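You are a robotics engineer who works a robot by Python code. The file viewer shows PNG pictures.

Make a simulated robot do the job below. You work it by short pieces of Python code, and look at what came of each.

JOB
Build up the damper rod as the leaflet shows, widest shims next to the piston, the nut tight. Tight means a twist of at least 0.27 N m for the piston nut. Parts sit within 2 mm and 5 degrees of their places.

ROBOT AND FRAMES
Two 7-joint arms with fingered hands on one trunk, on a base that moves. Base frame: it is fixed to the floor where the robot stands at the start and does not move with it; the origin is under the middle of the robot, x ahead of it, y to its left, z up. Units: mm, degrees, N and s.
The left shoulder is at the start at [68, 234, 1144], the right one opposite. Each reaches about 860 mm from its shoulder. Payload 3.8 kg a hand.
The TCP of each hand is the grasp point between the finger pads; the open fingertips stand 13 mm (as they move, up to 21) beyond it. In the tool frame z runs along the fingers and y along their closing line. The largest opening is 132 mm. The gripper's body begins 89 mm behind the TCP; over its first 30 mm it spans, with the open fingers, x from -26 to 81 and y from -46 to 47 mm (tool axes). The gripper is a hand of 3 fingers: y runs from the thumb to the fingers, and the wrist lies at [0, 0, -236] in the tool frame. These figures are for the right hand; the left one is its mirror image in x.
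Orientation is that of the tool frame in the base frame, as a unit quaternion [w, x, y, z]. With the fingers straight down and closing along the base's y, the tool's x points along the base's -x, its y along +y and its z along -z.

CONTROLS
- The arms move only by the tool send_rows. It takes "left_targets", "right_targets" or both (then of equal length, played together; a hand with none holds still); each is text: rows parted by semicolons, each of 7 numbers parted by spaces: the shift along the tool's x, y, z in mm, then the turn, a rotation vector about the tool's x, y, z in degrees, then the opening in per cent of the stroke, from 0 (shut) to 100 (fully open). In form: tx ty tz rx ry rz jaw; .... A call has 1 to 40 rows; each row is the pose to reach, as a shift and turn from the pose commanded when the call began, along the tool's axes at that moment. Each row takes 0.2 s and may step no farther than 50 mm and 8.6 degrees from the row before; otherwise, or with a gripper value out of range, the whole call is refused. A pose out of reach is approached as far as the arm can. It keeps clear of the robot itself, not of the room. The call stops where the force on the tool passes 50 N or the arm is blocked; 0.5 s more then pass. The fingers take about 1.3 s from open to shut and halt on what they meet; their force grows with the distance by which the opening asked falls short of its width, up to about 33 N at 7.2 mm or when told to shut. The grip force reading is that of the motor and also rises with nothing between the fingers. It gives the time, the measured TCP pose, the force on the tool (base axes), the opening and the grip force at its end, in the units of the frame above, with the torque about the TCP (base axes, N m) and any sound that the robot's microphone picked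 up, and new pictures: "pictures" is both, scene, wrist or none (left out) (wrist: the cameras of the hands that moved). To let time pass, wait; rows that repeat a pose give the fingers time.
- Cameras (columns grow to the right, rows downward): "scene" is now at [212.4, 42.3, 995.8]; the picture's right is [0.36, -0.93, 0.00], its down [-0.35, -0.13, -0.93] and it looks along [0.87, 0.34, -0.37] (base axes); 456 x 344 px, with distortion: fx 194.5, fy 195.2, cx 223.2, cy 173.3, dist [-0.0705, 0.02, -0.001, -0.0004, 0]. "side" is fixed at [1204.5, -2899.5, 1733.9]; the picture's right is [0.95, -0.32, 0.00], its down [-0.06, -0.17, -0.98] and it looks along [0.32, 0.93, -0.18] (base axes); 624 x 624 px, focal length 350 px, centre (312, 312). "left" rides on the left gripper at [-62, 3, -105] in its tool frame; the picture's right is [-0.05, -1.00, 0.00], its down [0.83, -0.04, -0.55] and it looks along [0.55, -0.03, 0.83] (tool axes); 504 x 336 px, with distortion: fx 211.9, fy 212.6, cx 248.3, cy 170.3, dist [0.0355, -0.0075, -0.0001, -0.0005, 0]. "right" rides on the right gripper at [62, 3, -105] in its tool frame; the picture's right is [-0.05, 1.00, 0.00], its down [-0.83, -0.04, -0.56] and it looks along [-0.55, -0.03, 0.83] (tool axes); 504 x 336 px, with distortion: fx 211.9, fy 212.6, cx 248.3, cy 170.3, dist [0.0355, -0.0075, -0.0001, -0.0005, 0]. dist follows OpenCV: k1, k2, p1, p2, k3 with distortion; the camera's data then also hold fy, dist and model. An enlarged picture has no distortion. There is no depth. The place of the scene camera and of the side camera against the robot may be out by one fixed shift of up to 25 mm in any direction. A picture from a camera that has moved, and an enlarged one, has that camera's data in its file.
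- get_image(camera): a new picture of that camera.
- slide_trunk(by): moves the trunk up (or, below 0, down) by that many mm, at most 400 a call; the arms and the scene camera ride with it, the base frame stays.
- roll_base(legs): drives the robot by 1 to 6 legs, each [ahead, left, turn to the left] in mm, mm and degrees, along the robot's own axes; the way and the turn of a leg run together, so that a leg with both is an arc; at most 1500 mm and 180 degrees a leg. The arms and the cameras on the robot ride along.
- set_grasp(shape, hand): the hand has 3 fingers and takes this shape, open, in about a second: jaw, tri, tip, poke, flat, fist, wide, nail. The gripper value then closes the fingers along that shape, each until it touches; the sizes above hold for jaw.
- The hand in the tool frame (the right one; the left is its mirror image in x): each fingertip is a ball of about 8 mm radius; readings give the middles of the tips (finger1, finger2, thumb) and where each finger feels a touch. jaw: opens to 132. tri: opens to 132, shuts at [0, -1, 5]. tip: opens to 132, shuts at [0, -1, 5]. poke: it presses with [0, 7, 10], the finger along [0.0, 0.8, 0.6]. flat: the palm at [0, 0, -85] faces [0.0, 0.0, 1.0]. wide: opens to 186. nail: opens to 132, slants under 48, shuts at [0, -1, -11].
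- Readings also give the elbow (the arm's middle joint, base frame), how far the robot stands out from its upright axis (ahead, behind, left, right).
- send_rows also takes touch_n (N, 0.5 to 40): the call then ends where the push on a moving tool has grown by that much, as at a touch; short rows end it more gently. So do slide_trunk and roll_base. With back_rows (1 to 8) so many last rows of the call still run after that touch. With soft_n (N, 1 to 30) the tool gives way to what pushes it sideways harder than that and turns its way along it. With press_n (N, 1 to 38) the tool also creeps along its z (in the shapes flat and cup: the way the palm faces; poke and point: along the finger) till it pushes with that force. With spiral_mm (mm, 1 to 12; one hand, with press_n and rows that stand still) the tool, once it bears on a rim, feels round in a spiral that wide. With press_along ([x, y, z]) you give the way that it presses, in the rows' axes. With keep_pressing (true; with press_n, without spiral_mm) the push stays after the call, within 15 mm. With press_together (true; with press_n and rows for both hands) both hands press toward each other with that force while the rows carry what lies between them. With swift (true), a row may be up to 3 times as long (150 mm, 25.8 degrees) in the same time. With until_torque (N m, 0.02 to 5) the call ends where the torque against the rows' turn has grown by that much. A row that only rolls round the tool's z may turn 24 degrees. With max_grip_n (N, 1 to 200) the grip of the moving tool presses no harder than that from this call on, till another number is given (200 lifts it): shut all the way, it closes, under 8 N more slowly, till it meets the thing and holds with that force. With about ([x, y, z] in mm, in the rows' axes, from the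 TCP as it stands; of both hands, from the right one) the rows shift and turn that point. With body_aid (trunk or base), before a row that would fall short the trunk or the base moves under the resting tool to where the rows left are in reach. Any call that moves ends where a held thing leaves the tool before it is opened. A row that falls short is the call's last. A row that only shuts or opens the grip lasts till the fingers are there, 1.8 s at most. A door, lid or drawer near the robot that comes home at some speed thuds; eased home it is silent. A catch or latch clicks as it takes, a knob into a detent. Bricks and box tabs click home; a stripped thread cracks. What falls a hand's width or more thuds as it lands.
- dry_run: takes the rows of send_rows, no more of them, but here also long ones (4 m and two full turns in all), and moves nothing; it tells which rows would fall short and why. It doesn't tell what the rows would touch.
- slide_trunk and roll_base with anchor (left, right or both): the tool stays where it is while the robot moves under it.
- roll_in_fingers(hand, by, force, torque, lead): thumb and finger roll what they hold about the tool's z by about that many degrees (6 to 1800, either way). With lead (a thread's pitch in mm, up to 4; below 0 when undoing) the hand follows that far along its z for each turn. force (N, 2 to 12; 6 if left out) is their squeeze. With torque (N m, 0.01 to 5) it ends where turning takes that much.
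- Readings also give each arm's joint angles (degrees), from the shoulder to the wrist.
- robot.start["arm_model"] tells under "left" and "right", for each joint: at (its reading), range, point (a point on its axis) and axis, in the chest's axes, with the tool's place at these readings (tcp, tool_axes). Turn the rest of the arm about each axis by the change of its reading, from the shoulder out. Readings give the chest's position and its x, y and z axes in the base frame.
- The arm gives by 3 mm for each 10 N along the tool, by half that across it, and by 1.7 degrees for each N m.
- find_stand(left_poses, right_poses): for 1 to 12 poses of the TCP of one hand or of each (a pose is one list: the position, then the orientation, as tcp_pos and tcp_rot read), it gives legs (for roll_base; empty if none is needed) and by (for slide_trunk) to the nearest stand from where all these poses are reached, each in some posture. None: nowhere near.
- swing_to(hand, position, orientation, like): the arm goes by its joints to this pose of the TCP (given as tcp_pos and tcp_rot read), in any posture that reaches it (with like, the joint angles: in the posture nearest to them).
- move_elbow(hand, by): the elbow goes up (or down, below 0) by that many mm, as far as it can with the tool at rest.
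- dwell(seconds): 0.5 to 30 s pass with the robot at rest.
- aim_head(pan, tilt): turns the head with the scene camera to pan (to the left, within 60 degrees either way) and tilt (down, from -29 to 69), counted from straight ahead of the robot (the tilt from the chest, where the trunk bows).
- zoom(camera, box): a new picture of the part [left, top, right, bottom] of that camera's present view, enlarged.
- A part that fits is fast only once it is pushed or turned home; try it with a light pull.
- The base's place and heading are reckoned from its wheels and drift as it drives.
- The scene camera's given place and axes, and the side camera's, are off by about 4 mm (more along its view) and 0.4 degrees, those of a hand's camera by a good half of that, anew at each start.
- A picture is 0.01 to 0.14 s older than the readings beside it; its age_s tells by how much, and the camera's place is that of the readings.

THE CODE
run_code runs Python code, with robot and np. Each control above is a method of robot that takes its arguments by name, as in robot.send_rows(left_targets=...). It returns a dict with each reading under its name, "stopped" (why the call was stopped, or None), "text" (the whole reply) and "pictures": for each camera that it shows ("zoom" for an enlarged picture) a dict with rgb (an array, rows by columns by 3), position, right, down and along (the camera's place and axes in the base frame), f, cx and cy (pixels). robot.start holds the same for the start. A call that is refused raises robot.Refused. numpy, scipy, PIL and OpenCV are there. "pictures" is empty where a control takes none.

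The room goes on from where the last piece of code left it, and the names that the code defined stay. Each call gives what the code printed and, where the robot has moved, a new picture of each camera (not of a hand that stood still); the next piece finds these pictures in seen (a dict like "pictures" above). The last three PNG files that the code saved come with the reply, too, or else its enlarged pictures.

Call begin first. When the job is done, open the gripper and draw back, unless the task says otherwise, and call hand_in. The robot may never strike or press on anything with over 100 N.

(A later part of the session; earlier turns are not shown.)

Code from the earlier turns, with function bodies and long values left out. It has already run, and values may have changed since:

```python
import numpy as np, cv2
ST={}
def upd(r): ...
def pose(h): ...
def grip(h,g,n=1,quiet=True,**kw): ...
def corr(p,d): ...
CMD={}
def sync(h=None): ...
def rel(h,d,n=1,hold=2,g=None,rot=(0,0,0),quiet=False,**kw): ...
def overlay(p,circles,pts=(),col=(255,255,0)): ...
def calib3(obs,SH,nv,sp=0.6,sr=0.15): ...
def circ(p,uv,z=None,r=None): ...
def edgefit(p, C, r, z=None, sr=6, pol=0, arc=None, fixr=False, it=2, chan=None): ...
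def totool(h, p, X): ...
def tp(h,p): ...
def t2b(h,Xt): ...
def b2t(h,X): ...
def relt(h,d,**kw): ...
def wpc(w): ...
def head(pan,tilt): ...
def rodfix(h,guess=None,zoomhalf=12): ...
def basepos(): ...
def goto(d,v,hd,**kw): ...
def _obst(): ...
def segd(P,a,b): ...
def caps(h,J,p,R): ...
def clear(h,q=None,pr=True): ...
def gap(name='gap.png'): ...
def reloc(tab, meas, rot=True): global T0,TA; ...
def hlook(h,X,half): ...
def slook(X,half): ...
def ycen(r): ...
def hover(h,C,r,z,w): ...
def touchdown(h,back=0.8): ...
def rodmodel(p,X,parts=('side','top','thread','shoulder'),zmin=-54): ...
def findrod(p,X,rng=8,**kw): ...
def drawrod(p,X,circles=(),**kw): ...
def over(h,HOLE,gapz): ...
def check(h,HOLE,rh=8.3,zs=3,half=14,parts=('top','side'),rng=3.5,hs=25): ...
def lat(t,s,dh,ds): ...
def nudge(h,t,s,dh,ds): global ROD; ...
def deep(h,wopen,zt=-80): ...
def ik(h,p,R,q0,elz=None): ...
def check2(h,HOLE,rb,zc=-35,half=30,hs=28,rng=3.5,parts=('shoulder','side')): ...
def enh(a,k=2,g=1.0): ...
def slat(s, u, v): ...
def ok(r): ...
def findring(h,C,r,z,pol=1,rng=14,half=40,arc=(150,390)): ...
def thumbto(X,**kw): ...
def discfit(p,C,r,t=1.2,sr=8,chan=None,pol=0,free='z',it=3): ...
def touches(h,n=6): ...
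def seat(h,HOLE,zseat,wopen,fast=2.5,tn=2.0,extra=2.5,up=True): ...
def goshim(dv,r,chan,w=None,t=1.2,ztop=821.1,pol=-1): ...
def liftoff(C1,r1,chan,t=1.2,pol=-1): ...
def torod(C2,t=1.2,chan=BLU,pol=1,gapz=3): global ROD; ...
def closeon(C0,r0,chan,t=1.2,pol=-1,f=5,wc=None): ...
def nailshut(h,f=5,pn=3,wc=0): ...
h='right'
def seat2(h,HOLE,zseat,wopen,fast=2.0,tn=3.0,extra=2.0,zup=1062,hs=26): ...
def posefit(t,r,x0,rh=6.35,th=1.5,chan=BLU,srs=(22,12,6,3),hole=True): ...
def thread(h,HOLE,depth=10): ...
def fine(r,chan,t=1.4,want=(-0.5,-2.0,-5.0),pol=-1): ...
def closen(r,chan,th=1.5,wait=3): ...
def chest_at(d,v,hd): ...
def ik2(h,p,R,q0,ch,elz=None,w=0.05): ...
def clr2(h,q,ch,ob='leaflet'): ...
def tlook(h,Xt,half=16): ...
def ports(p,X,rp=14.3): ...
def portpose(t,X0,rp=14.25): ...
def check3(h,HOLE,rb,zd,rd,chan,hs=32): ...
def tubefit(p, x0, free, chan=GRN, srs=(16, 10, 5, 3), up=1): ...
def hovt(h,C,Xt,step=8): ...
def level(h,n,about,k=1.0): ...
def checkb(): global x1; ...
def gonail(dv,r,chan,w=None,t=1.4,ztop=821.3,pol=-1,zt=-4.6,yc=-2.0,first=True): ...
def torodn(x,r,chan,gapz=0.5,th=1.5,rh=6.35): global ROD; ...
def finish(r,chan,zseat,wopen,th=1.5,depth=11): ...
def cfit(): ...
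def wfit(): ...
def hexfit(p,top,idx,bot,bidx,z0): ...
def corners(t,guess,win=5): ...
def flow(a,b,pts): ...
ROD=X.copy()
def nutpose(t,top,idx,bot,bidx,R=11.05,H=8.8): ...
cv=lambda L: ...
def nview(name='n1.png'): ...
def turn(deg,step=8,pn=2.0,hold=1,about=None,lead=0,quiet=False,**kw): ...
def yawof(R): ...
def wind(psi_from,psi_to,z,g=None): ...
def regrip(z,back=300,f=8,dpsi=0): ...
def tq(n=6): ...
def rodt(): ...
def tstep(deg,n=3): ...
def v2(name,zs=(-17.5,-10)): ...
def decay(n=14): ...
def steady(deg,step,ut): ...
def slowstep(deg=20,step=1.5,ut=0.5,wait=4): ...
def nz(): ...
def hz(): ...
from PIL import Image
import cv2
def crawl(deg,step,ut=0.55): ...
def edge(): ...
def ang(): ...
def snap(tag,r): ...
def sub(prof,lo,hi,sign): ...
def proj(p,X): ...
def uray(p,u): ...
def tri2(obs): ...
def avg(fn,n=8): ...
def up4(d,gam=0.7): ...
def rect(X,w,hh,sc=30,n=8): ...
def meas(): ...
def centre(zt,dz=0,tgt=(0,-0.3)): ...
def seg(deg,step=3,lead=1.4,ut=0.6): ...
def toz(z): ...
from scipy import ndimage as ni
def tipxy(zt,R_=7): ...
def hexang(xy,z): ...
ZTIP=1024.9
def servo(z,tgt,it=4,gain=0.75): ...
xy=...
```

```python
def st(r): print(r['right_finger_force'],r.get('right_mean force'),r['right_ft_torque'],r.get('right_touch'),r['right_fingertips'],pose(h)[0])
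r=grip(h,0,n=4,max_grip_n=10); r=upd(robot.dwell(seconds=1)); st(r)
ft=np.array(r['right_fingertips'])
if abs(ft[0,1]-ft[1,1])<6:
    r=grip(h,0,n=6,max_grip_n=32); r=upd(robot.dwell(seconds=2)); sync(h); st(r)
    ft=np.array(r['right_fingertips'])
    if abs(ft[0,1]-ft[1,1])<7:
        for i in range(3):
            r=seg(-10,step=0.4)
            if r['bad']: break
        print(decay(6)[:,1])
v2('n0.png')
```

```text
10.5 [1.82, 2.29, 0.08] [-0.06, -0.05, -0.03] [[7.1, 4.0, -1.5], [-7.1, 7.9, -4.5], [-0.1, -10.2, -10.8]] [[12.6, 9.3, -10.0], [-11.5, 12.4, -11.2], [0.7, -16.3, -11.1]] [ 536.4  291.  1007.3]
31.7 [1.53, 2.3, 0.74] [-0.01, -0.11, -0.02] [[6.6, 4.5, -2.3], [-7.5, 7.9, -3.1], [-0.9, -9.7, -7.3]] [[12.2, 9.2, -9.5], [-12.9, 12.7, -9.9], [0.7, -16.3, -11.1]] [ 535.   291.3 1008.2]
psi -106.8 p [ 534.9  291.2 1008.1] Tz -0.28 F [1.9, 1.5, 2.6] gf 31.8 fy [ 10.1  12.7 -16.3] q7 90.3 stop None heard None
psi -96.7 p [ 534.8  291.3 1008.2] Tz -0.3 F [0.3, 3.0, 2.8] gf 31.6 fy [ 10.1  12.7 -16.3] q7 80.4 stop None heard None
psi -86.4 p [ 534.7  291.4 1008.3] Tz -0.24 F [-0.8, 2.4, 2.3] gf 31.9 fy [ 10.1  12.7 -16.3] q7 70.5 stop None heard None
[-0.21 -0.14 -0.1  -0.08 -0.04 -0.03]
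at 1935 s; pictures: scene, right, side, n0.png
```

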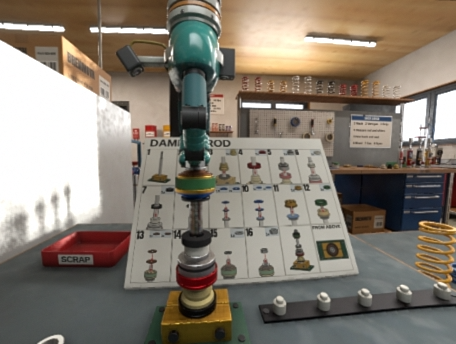

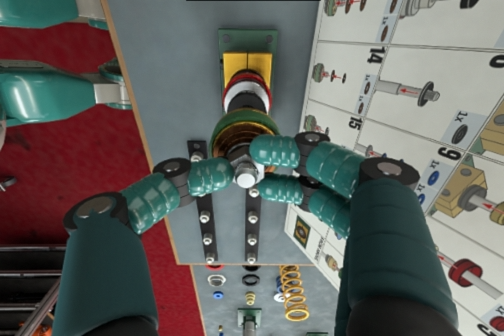

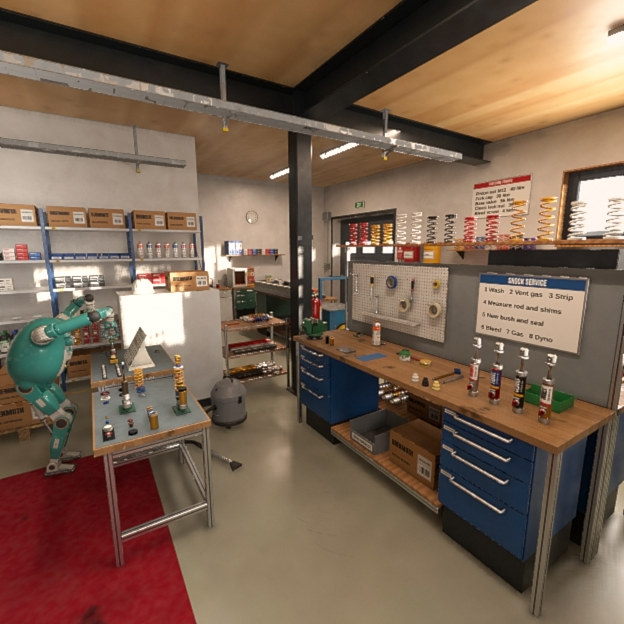

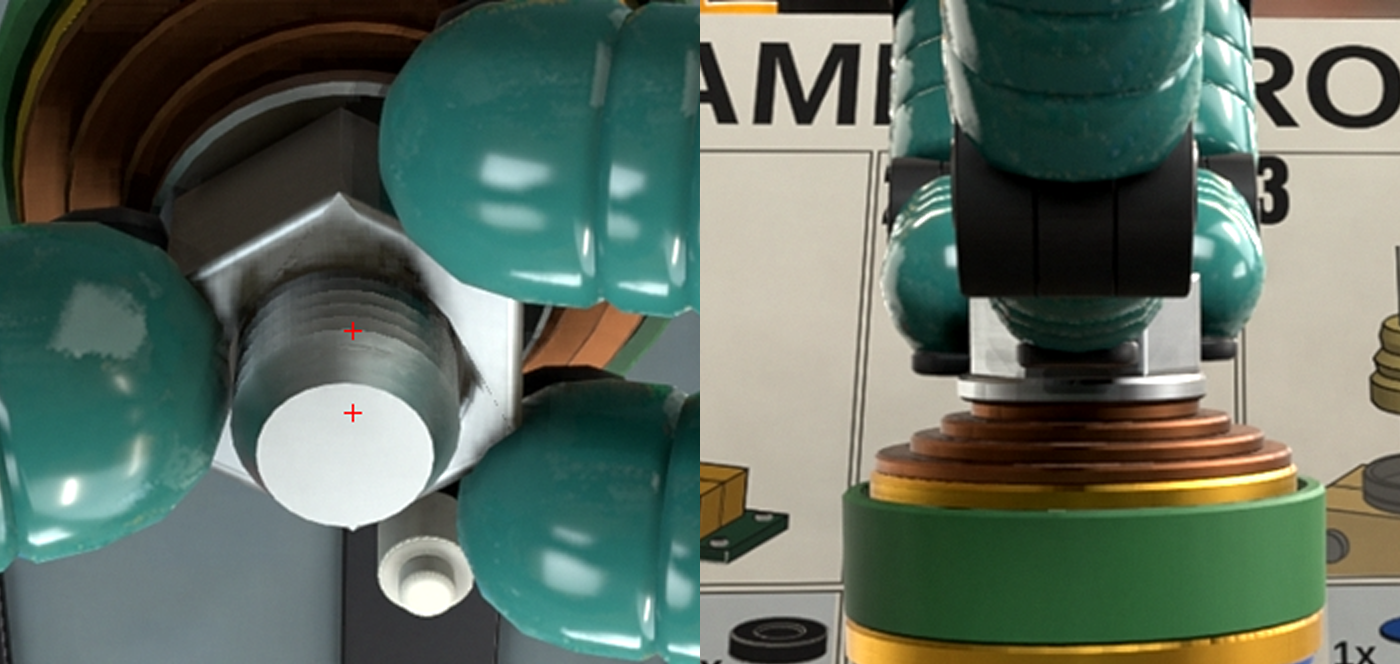

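```python
CURVE=[]; TH=45.
for i in range(11):
    r=seg(-20,step=0.8 if i<4 else 1.5); TH+=20; CURVE.append((TH,r['right_ft_torque'][2]))
    if r['bad'] or r['right_joint angles'][6]<-138: break
print(CURVE)
v2('n0.png')
```

```text
psi -66.7 p [ 534.4  291.5 1007.6] Tz -0.23 F [0.6, 1.7, 3.3] gf 32.0 fy [ 10.1  12.7 -16.3] q7 51.1 stop None heard None
psi -46.5 p [ 534.1  291.4 1007.7] Tz -0.26 F [0.9, 3.5, 2.6] gf 31.8 fy [ 10.1  12.7 -16.3] q7 31.2 stop None heard None
psi -26.5 p [ 533.7  291.7 1009. ] Tz -0.3 F [-2.3, 2.4, 3.7] gf 31.9 fy [ 10.1  12.7 -16.3] q7 11.4 stop None heard None
psi -6.5 p [ 533.3  291.5 1009. ] Tz -0.15 F [-1.8, 0.0, 1.9] gf 32.2 fy [ 10.1  12.7 -16.3] q7 -8.3 stop None heard None
psi 13.9 p [ 533.2  289.8 1007.9] Tz -0.05 F [-2.1, 1.0, 0.9] gf 32.1 fy [ 10.1  12.7 -16.3] q7 -28.0 stop None heard None
psi 33.5 p [ 533.2  289.5 1008.2] Tz -0.17 F [-2.8, -0.3, 2.9] gf 32.5 fy [  8.9  11.7 -15.7] q7 -47.3 stop None heard None
psi 53.5 p [ 533.4  290.3 1007.1] Tz -0.17 F [-1.5, 0.9, 0.7] gf 32.6 fy [  9.5  11.7 -15.7] q7 -66.7 stop None heard None
psi 73.7 p [ 533.6  289.9 1007.2] Tz -0.12 F [-2.6, -0.9, 1.2] gf 31.8 fy [  9.5  11.7 -15.7] q7 -86.5 stop None heard None
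psi 93.6 p [ 534.1  289.9 1007.9] Tz -0.08 F [-1.7, -0.9, 2.8] gf 32.5 fy [  9.5  12.6 -15. ] q7 -106.0 stop None heard None
psi 113.7 p [ 534.5  289.8 1008. ] Tz -0.09 F [-1.5, 0.1, 1.7] gf 32.2 fy [  9.5  12.6 -15. ] q7 -126.2 stop None heard None
psi 133.6 p [ 535.   289.  1008.6] Tz -0.1 F [-1.1, -1.8, 2.7] gf 31.9 fy [  9.5  12.6 -15. ] q7 -146.0 stop None heard None
[(65.0, -0.23), (85.0, -0.26), (105.0, -0.3), (125.0, -0.15), (145.0, -0.05), (165.0, -0.17), (185.0, -0.17), (205.0, -0.12), (225.0, -0.08), (245.0, -0.09), (265.0, -0.1)]
at 1978 s; pictures: scene, right, side, n0.png
```

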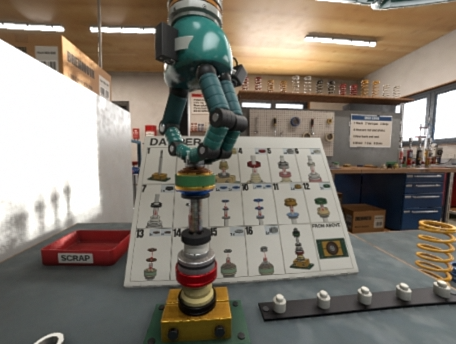

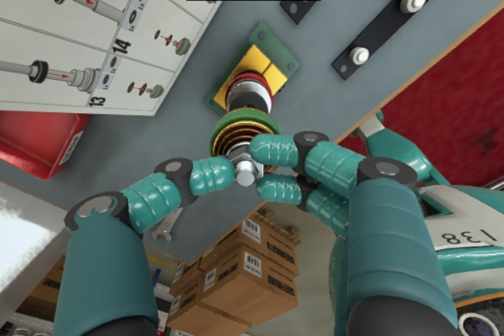

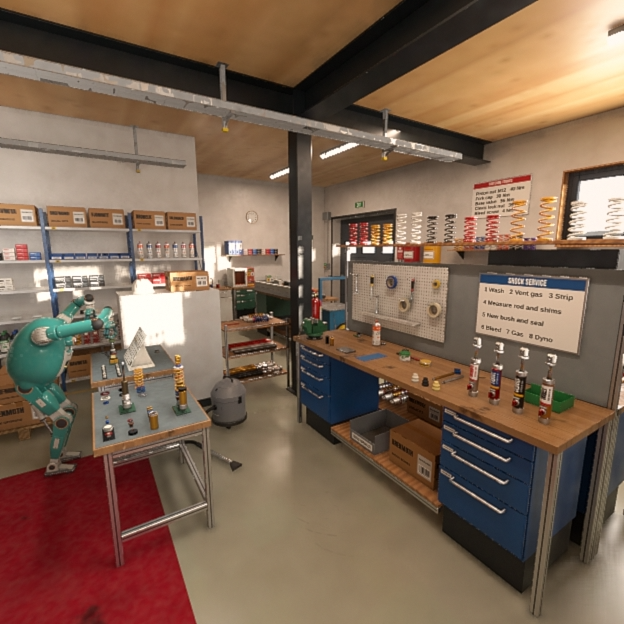

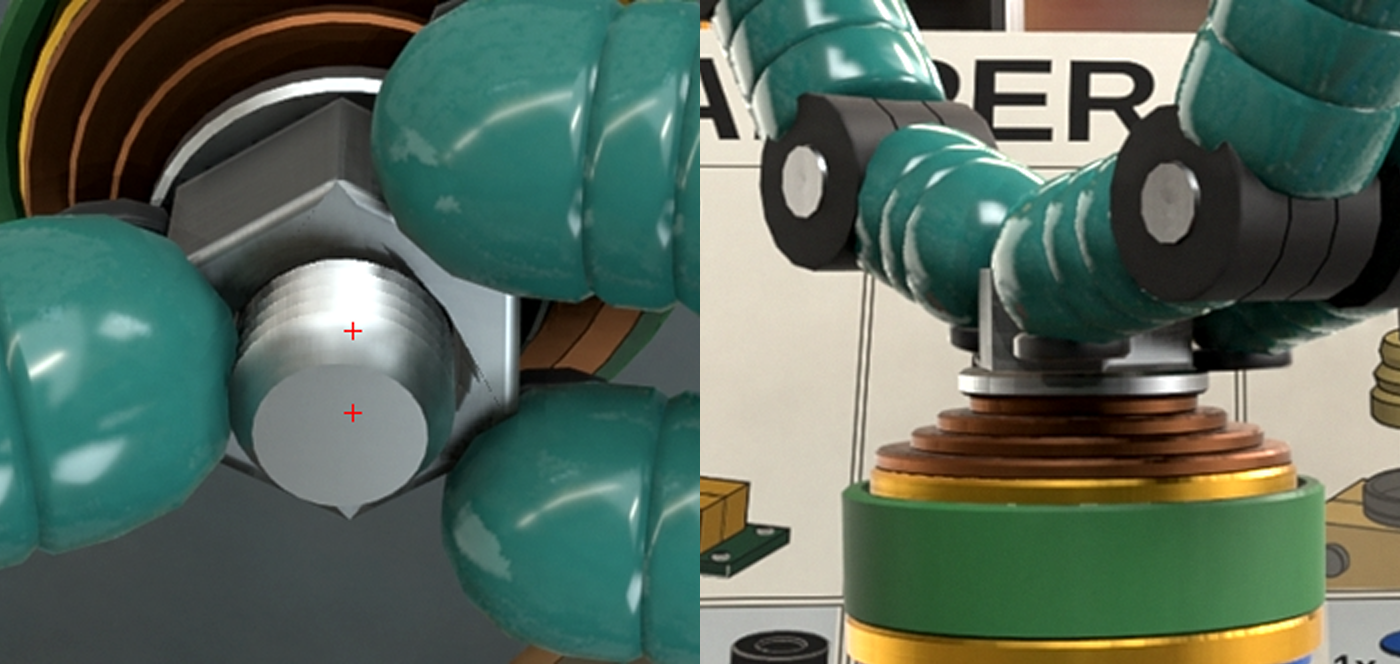

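```python
PICS=[]
def pic(tag):
    s=avg(lambda: slook([ROD[0],ROD[1],1010],12),3); a=up4(s)
    # anchor on the rod axis at z=1025
    u=proj(s,[ROD[0],ROD[1],1025.]); x0=int(u[0]*4); y0=int(u[1]*4)
    c=a[max(y0-110,0):y0+640,x0-330:x0+370].copy(); cv2.putText(c,tag,(5,30),cv2.FONT_HERSHEY_SIMPLEX,1,(255,0,0),2)
    for y in range(0,c.shape[0],50):
        cv2.line(c,(0,y),(20,y),(255,0,0),1); cv2.putText(c,str(y),(22,y+5),cv2.FONT_HERSHEY_SIMPLEX,0.4,(255,0,0),1)
    PICS.append(c); return c
def showpics(n,name='n1.png'):
    L_=PICS[-n:]; hh=min(x.shape[0] for x in L_); Image.fromarray(np.hstack([x[:hh] for x in L_])).save(name)
def rewind(total,z,tag,tgt=(-2,-0.7),mid=None):
    # total>0: clockwise with open fingers
    grip(h,wpc(32),n=4); sync(h); rel(h,[0,0,2],n=2,quiet=True); sync(h)
    psi=yawof(pose(h)[1]); first=psi if mid is None else mid
    turn(first,step=8,pn=0,hold=2,touch_n=5,quiet=True); pic(tag)
    turn(total-first,step=8,pn=0,hold=2,touch_n=5,quiet=True)
    xy=servo(z,tgt,it=4,gain=0.6)
    return xy
xy=rewind(240,1008.0,'265 back'); print(yawof(pose(h)[1]),hexang(xy,pose(h)[0][2]-ZTIP+7.3))
showpics(1); v2('n0.png')
```

```text
tip [-1.9  -2.05] 100 p [ 535.3  290.9 1010.1]
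  tip [-1.6 -0.7] 106 p [ 535.7  290.6 1007.6]
  tip [-2.35 -0.85] 104 p [ 534.9  290.4 1008.5]
  tip [-2.35 -0.85] 102 p [ 534.9  290.4 1008.6]
-105.9493341078764 (94, 2.0, -0.5)
at 1993 s; pictures: scene, right, side, n1.png, n0.png
```

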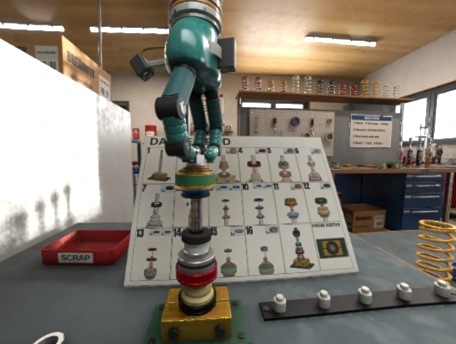

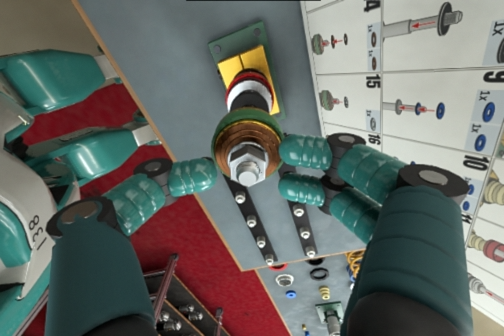

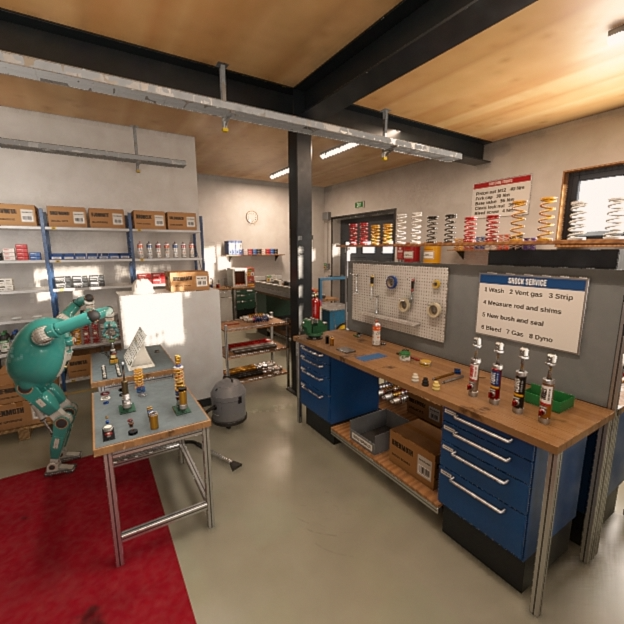

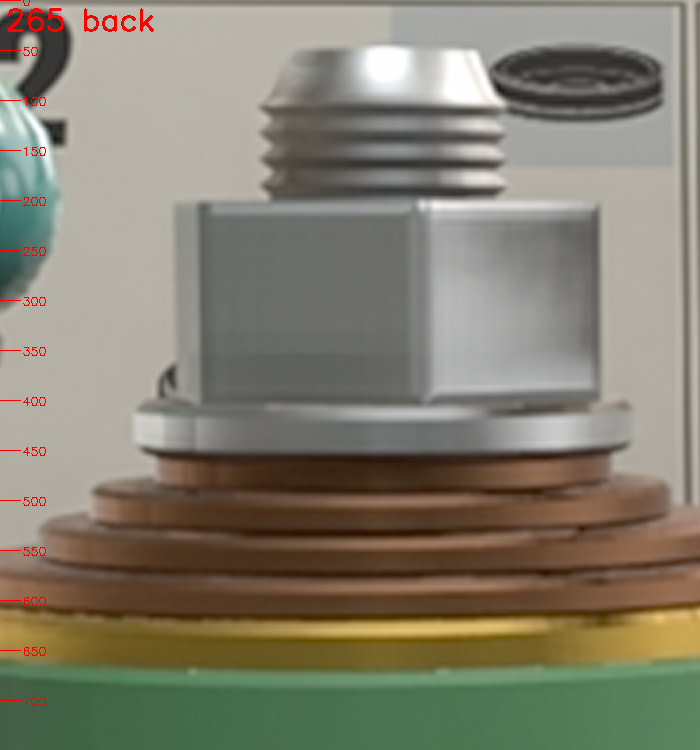

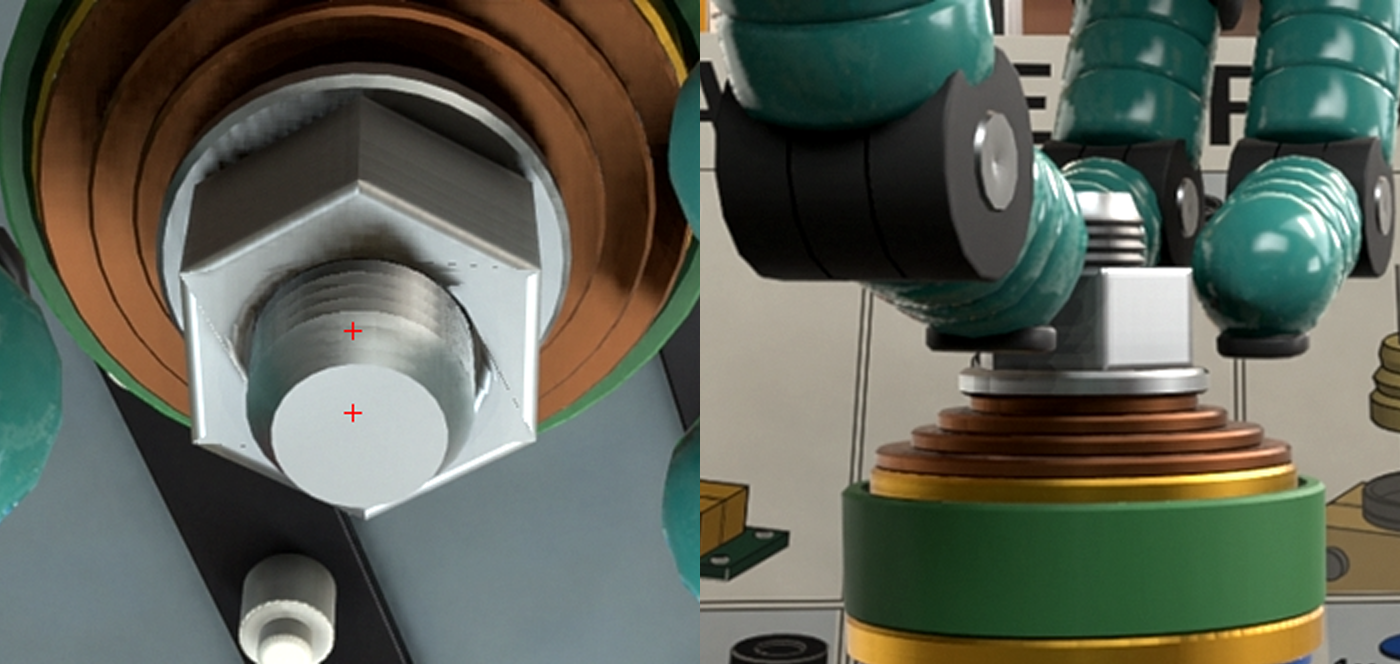

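```python
rel(h,[0,0,-0.8],n=2,quiet=True); sync(h)
r=grip(h,0,n=4,max_grip_n=10); r=grip(h,0,n=4,max_grip_n=18); r=upd(robot.dwell(seconds=1)); sync(h); st(r)
for i in range(8):
    r=seg(-30,step=2,lead=1.25); TH+=30; CURVE.append((TH,r['right_ft_torque'][2]))
    if r['bad'] or r['right_joint angles'][6]<-138: break
v2('n0.png')
```

```text
12.4 [1.81, -0.44, 0.06] [0.03, -0.04, 0.0] [[7.2, 7.0, -4.6], [-7.3, 7.8, -4.8], [0.7, -10.6, -10.4]] [[12.2, 12.3, -11.6], [-12.6, 12.5, -10.4], [0.2, -15.4, -12.2]] [ 535.4  290.3 1008.6]
psi -76.2 p [ 535.4  290.2 1008.7] Tz -0.06 F [3.4, -0.8, 2.9] gf 17.6 fy [ 12.1  11.9 -15.4] q7 60.2 stop None heard None
psi -46.5 p [ 535.3  290.4 1008.8] Tz -0.05 F [2.8, 1.1, 2.9] gf 17.7 fy [ 12.1  11.9 -15.4] q7 31.2 stop None heard None
psi -16.4 p [ 535.1  290.8 1008.8] Tz -0.07 F [3.2, 2.3, 0.2] gf 17.7 fy [ 11.6  11.9 -15.4] q7 1.5 stop None heard None
psi 14.0 p [ 534.5  290.9 1008.6] Tz -0.03 F [3.6, -0.2, 3.0] gf 17.8 fy [ 11.6  11.1 -17.1] q7 -28.3 stop None heard None
psi 43.7 p [ 534.5  291.1 1009.1] Tz -0.02 F [0.2, -0.7, 2.6] gf 18.1 fy [ 11.6  11.1 -15.8] q7 -57.4 stop None heard None
psi 73.7 p [ 534.4  290.6 1009.2] Tz -0.02 F [0.7, 0.2, 2.1] gf 18.0 fy [ 11.6  11.1 -17. ] q7 -86.7 stop None heard None
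psi 103.8 p [ 533.3  287.7 1008.8] Tz -0.04 F [0.3, -2.2, 3.2] gf 18.2 fy [ 11.2  12.2 -15.8] q7 -116.5 stop None heard None
psi 133.7 p [ 533.7  287.4 1008.8] Tz -0.05 F [1.6, 0.0, 2.9] gf 18.5 fy [ 11.2  12.2 -15.8] q7 -146.2 stop None heard None
at 2024 s; pictures: scene, right, side, n0.png
```

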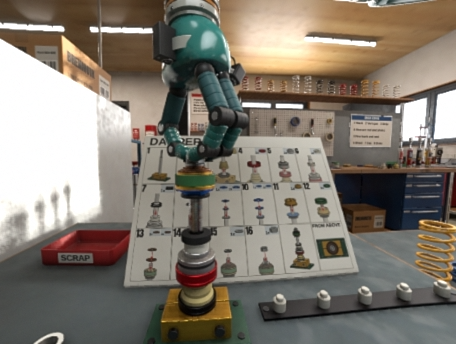

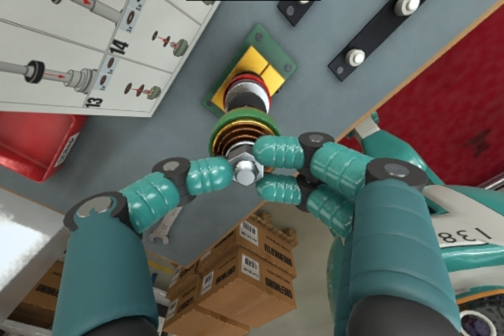

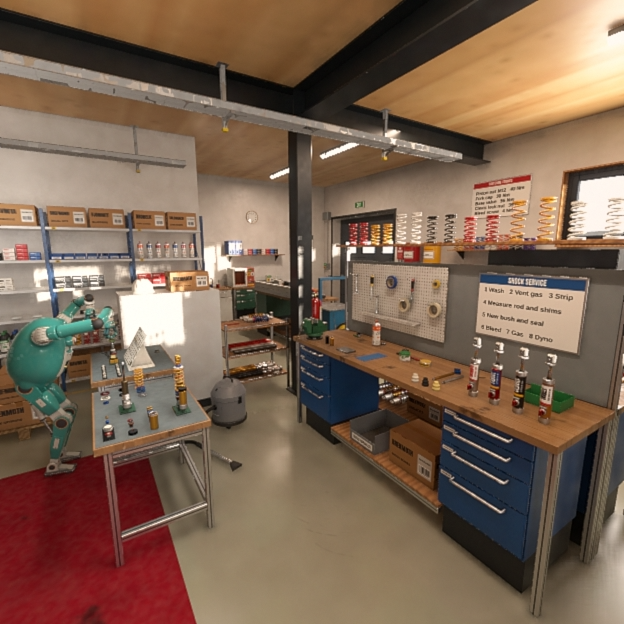

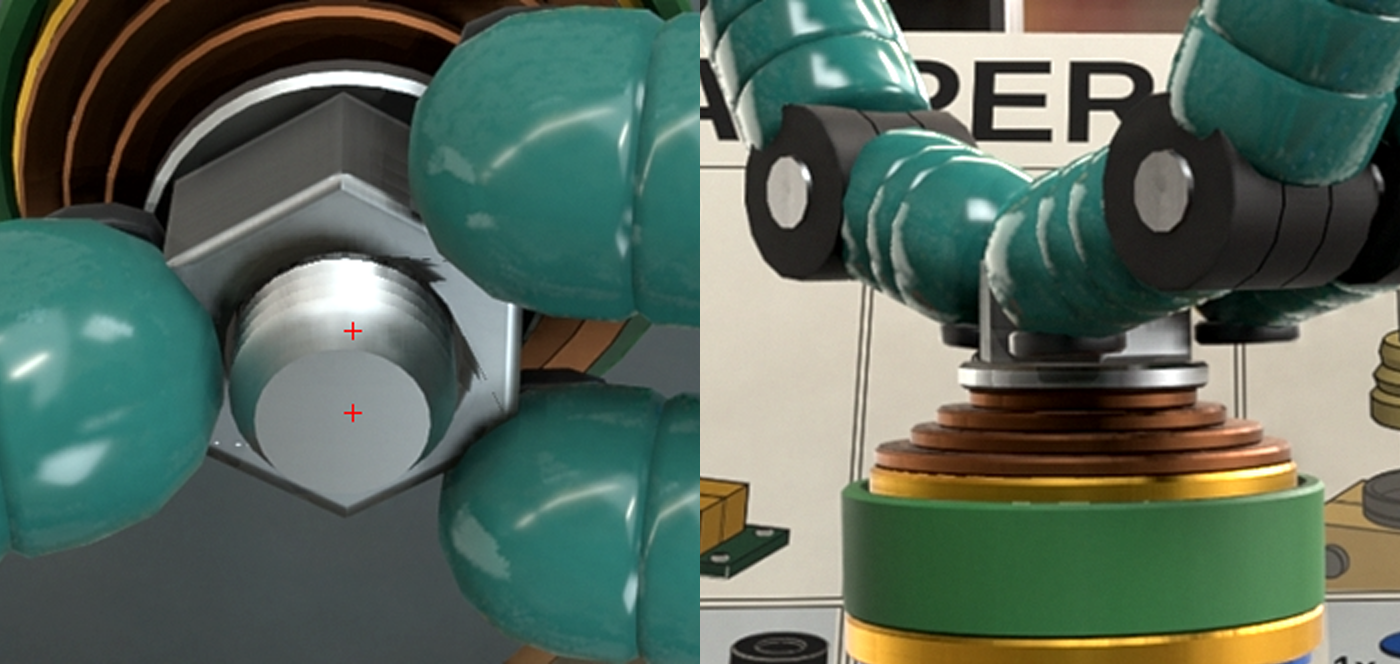

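```python
def undo_stroke(z,tag,f=12):
    global TH
    xy=rewind(240,z,tag); print(yawof(pose(h)[1]),hexang(xy,pose(h)[0][2]-ZTIP+(1015.3-z)))
    r=grip(h,0,n=4,max_grip_n=8); r=grip(h,0,n=5,max_grip_n=f); r=upd(robot.dwell(seconds=1)); sync(h); st(r)
    for i in range(4):
        r=seg(-60,step=4,lead=1.25); TH+=60; CURVE.append((TH,r['right_ft_torque'][2]))
        if r['bad'] or r['right_joint angles'][6]<-138: break
    return r
r=undo_stroke(1008.8,f'{TH} back')
if not r['bad']: r=undo_stroke(1009.6,f'{TH} back')
showpics(2); v2('n0.png')
```

```text
tip [-2.05 -0.1 ] 89 p [ 535.3  290.8 1010. ]
  tip [-2.05 -0.1 ] 83 p [ 535.3  290.8 1010. ]
  tip [-2.2  -1.45] 73 p [ 535.1  290.8 1009.9]
  tip [-2.05 -1.45] 74 p [ 533.9  290.4 1008.9]
-106.03229167688784 (90, 5.0, -0.5)
11.9 [0.22, 0.17, 0.8] [-0.01, -0.06, 0.0] [[6.9, 6.2, -5.1], [-7.0, 7.3, -5.1], [0.1, -9.8, -10.7]] [[11.6, 12.3, -11.0], [-12.1, 11.6, -11.3], [-0.4, -15.8, -12.0]] [ 534.1  290.4 1009.1]
psi -46.0 p [ 535.3  291.7 1009.5] Tz 0.01 F [3.8, 0.6, 1.8] gf 12.0 fy [ 10.7  11.6 -15.7] q7 30.7 stop None heard None
psi 13.8 p [ 533.9  291.2 1010.4] Tz -0.02 F [4.1, 0.6, 2.1] gf 12.0 fy [ 10.7  11.6 -15.8] q7 -28.5 stop None heard None
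psi 73.9 p [ 533.9  290.3 1009.1] Tz -0.01 F [-0.4, -0.2, 2.6] gf 12.2 fy [ 10.7  11.2 -16.7] q7 -87.4 stop None heard None
psi 133.9 p [ 533.5  290.1 1010. ] Tz -0.03 F [1.3, -1.5, 4.1] gf 11.8 fy [ 10.7  12.7 -16. ] q7 -146.4 stop None heard None
  tip [-3.1 -0.7] 82 p [ 534.4  291.5 1011.2]
  tip [-2.05 -0.85] 83 p [ 535.7  291.5 1010.1]
  tip [-1.45  0.05] 84 p [ 534.8  289.6 1009.9]
  tip [-2.05 -0.85] 82 p [ 534.2  290.9 1010.1]
-105.94085189113632 (108, 2.5, -0.5)
8.6 [0.77, -0.46, 0.39] [0.0, -0.02, -0.01] [[6.8, 6.7, -5.0], [-6.4, 7.1, -5.5], [-0.1, -9.8, -10.6]] [[11.7, 11.5, -10.7], [-12.1, 11.6, -10.4], [0.0, -15.5, -12.1]] [ 534.4  290.8 1010.2]
psi -46.4 p [ 534.2  291.2 1010.5] Tz 0.01 F [2.4, -0.8, 1.6] gf 11.6 fy [ 11.5  12.3 -15.5] q7 30.8 stop None heard None
psi 13.9 p [ 534.3  291.4 1011.9] Tz 0.0 F [1.9, 1.0, 4.1] gf 11.1 fy [ 10.4  12.3 -16.4] q7 -28.7 stop None heard None
psi 74.1 p [ 534.1  290.9 1012. ] Tz -0.02 F [1.2, 0.4, 3.4] gf 12.2 fy [ 10.4  12.3 -16.4] q7 -88.0 stop None heard None
psi 134.1 p [ 534.7  290.  1011.3] Tz -0.04 F [1.3, -0.2, 2.9] gf 11.8 fy [ 12.2  12.3 -16.4] q7 -146.9 stop None heard None
at 2090 s; pictures: scene, side, n1.png, n0.png
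```

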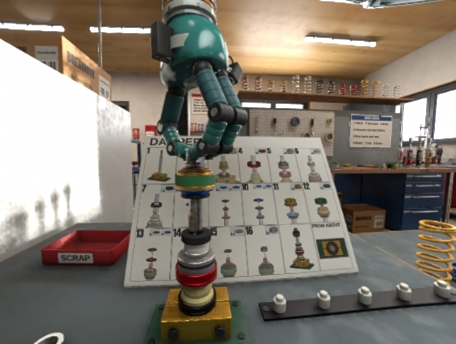

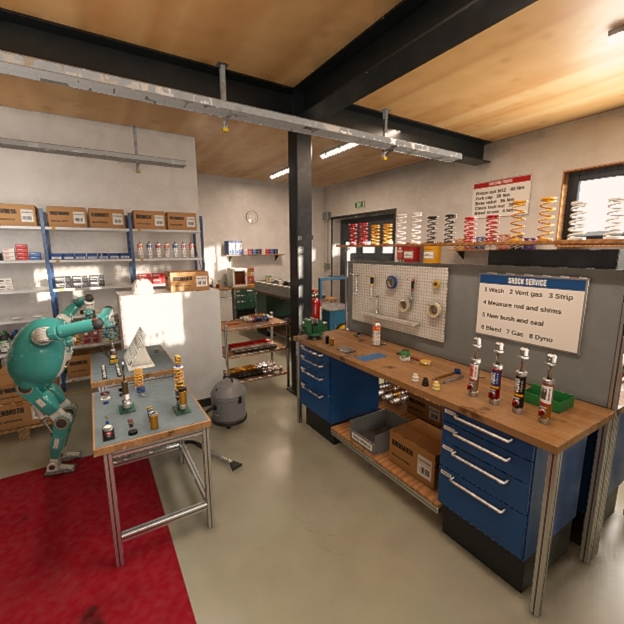

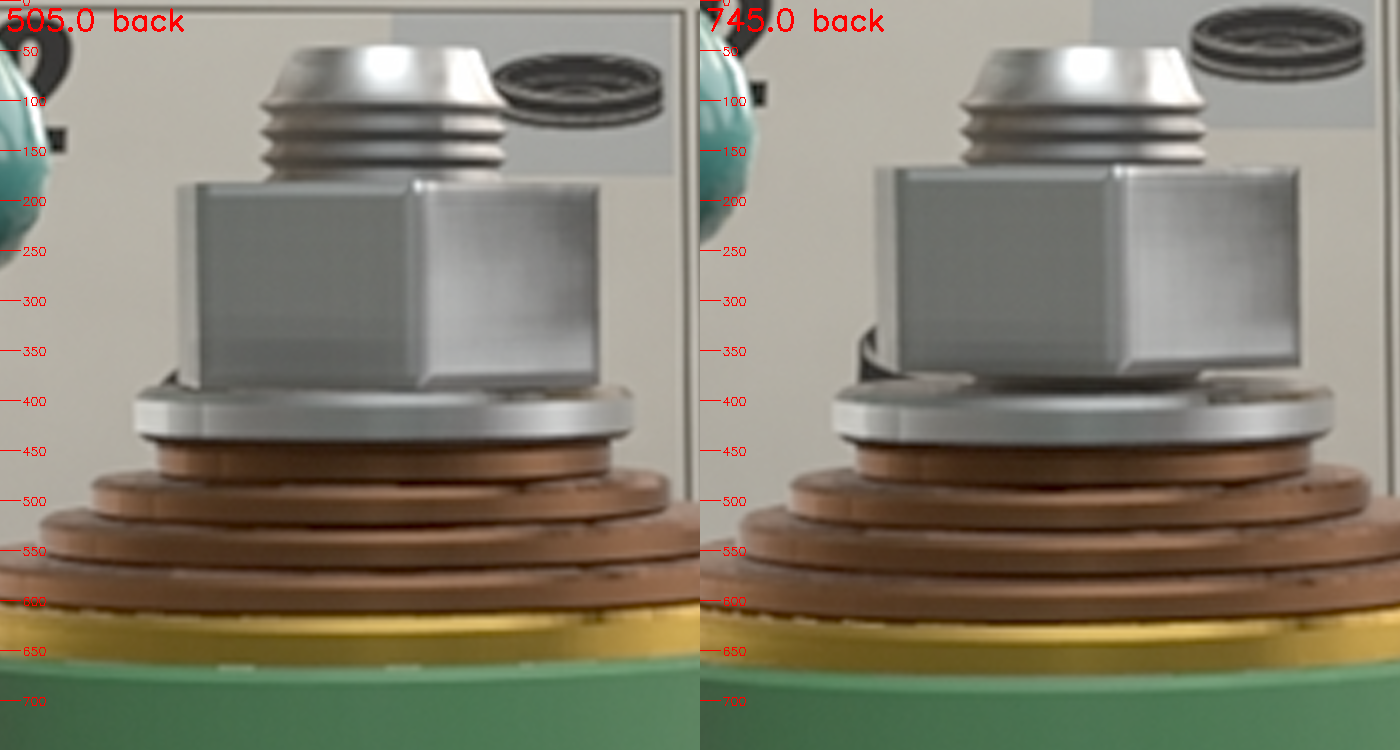

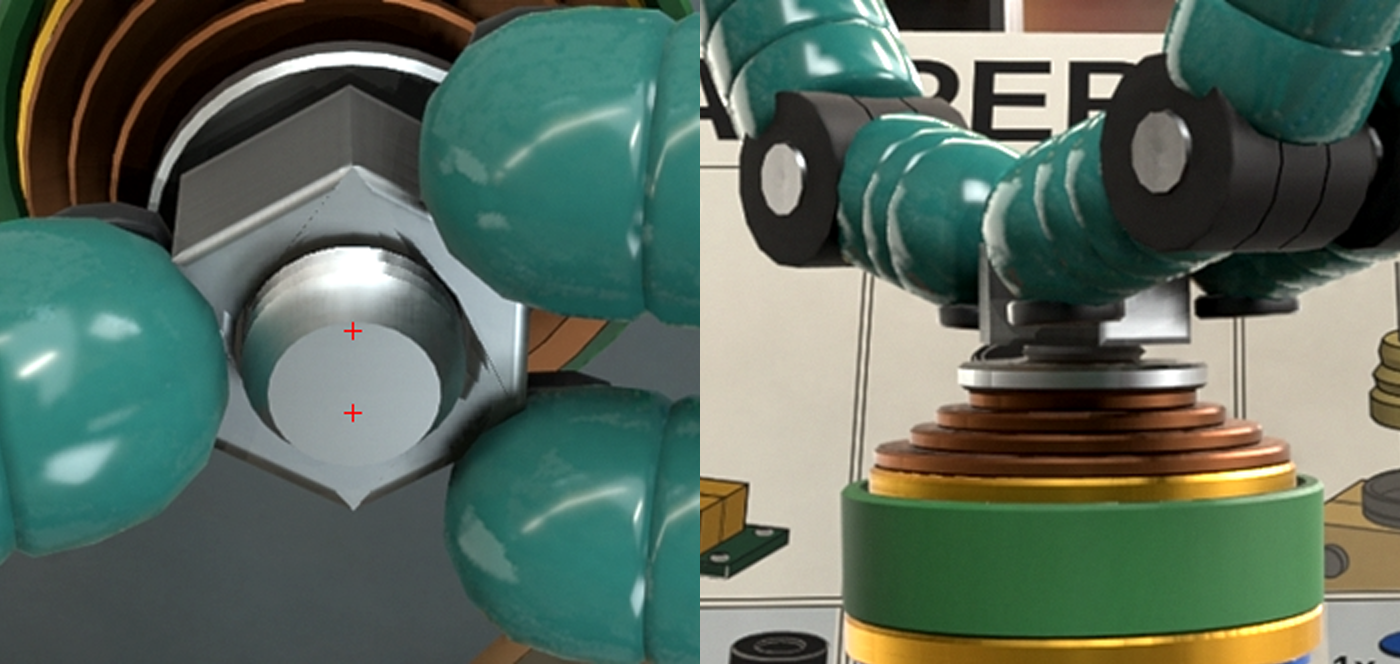

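```python
r=undo_stroke(1010.5,f'{TH} back')
if not r['bad']: r=undo_stroke(1011.3,f'{TH} back')
showpics(2); v2('n0.png')
```

```text
tip [-1.15 -1.3 ] 90 p [ 535.1  290.1 1011.4]
  tip [-1.   -0.55] 90 p [ 535.7  290.9 1010.8]
  tip [-2.8  -0.25] 81 p [ 534.3  291.3 1011.9]
  tip [-1.3  -0.55] 89 p [ 534.4  290.3 1010.2]
-106.09181024041432 (99, 1.5, -0.5)
8.9 [0.74, -0.53, 0.4] [0.0, -0.06, -0.01] [[7.0, 7.5, -6.1], [-7.1, 7.1, -4.7], [0.5, -9.9, -10.9]] [[12.2, 11.5, -9.5], [-11.9, 11.3, -9.9], [-0.5, -15.9, -11.9]] [ 534.8  290.3 1010.4]
psi -46.0 p [ 533.8  290.1 1011.4] Tz -0.02 F [1.2, -0.8, 4.1] gf 11.8 fy [ 12.2  11.3 -15.9] q7 31.2 stop None heard None
psi 14.0 p [ 533.7  291.1 1012.5] Tz -0.01 F [-0.3, -1.4, 2.9] gf 11.9 fy [ 10.7  11.5 -15.9] q7 -29.4 stop None heard None
psi 73.9 p [ 534.9  290.5 1012.1] Tz 0.0 F [0.6, -3.5, 3.0] gf 12.0 fy [ 10.7  11.5 -15.9] q7 -88.9 stop None heard None
psi 134.0 p [ 534.9  290.7 1011.8] Tz -0.03 F [0.6, -2.7, -0.1] gf 12.1 fy [ 12.1  11.5 -15.9] q7 -146.8 stop None heard None
  tip [-1.6 -0.4] 95 p [ 535.4  291.5 1012.1]
  tip [-1.6 -0.4] 97 p [ 535.5  291.4 1012.1]
  tip [-1.45 -0.4 ] 96 p [ 535.5  291.4 1012. ]
  tip [-3.25 -1.45] 76 p [ 536.3  291.  1014.3]
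-105.7441382409989 (90, 4.0, -1)
11.8 [1.79, 1.01, 1.46] [0.0, 0.04, -0.03] [[7.1, 3.4, -3.7], [-7.2, 7.9, -4.0], [-3.3, -11.4, -5.8]] [[12.1, 9.9, -10.6], [-12.3, 12.8, -10.3], [0.3, -16.5, -11.2]] [ 536.8  291.2 1014.7]
psi -45.9 p [ 534.8  293.9 1013.7] Tz -0.04 F [-1.4, 1.5, 2.9] gf 11.8 fy [  8.2  12.9 -16.5] q7 29.8 stop None heard None
psi 14.1 p [ 532.7  291.3 1014.4] Tz -0.05 F [-3.4, -1.1, 4.7] gf 11.8 fy [  8.2  12.9 -16.5] q7 -30.7 stop None heard None
psi 74.0 p [ 532.9  288.8 1014.5] Tz 0.0 F [-4.7, -5.3, 3.6] gf 12.2 fy [  8.9  12.9 -16.5] q7 -89.6 stop None heard None
psi 134.0 p [ 537.   289.2 1015.1] Tz -0.05 F [0.0, -3.1, 6.0] gf 12.5 fy [  8.7  12.9 -17.2] q7 -147.4 stop None heard None
at 2155 s; pictures: scene, right, side, n1.png, n0.png
```

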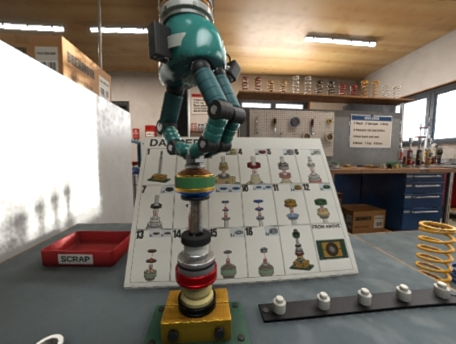

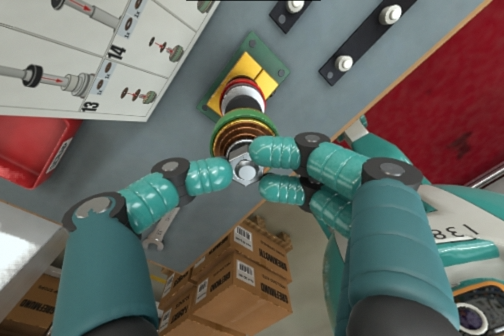

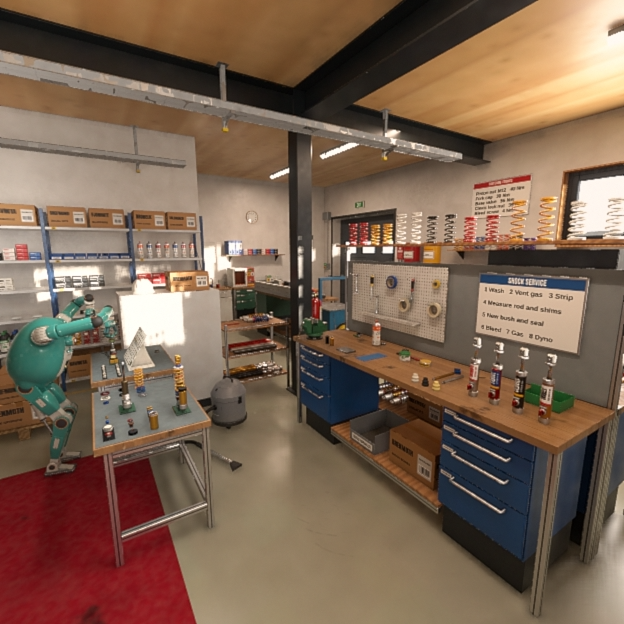

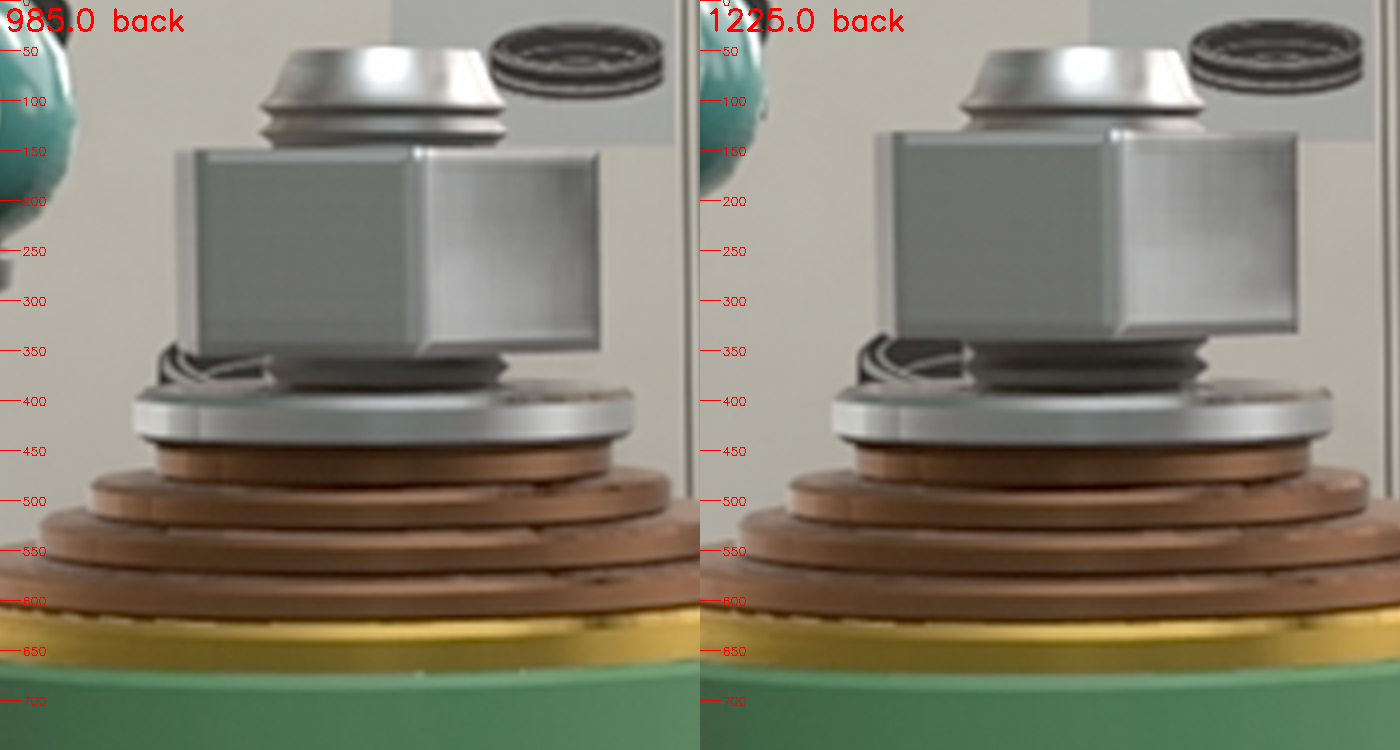

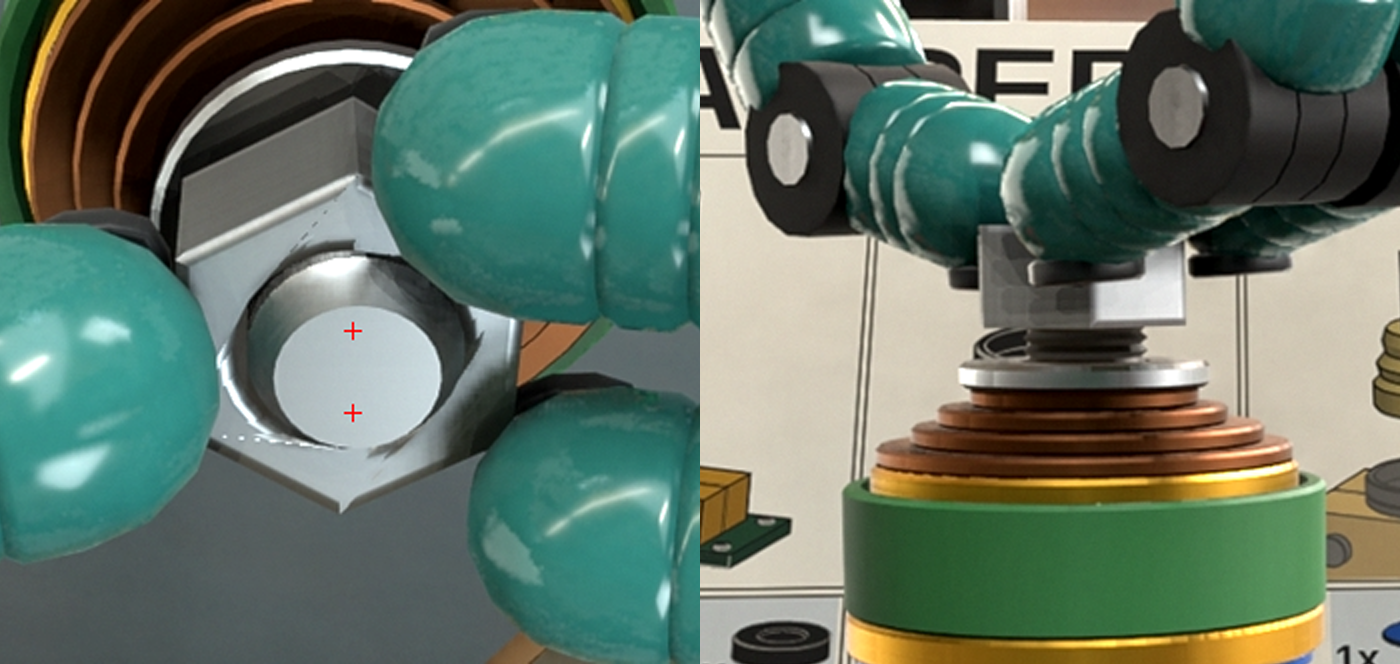

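```python
xy=rewind(240,1012.0,f'{TH} back',tgt=(-1.7,-0.7)); print(yawof(pose(h)[1]),hexang(xy,pose(h)[0][2]-ZTIP+3.3))
showpics(1); v2('n0.png')
```

```text
tip [-3.4 -1.6] 82 p [ 536.   291.6 1016.2]
  tip [-1.75 -1.  ] 98 p [ 534.7  290.  1012.5]
  tip [-1.9  -1.15] 76 p [ 535.4  290.4 1013.6]
  tip [-1.  -0.4] 84 p [ 535.9  290.6 1012.2]
-105.8144286576098 (77, 5.0, -0.5)
at 2171 s; pictures: scene, right, side, n1.png, n0.png
```

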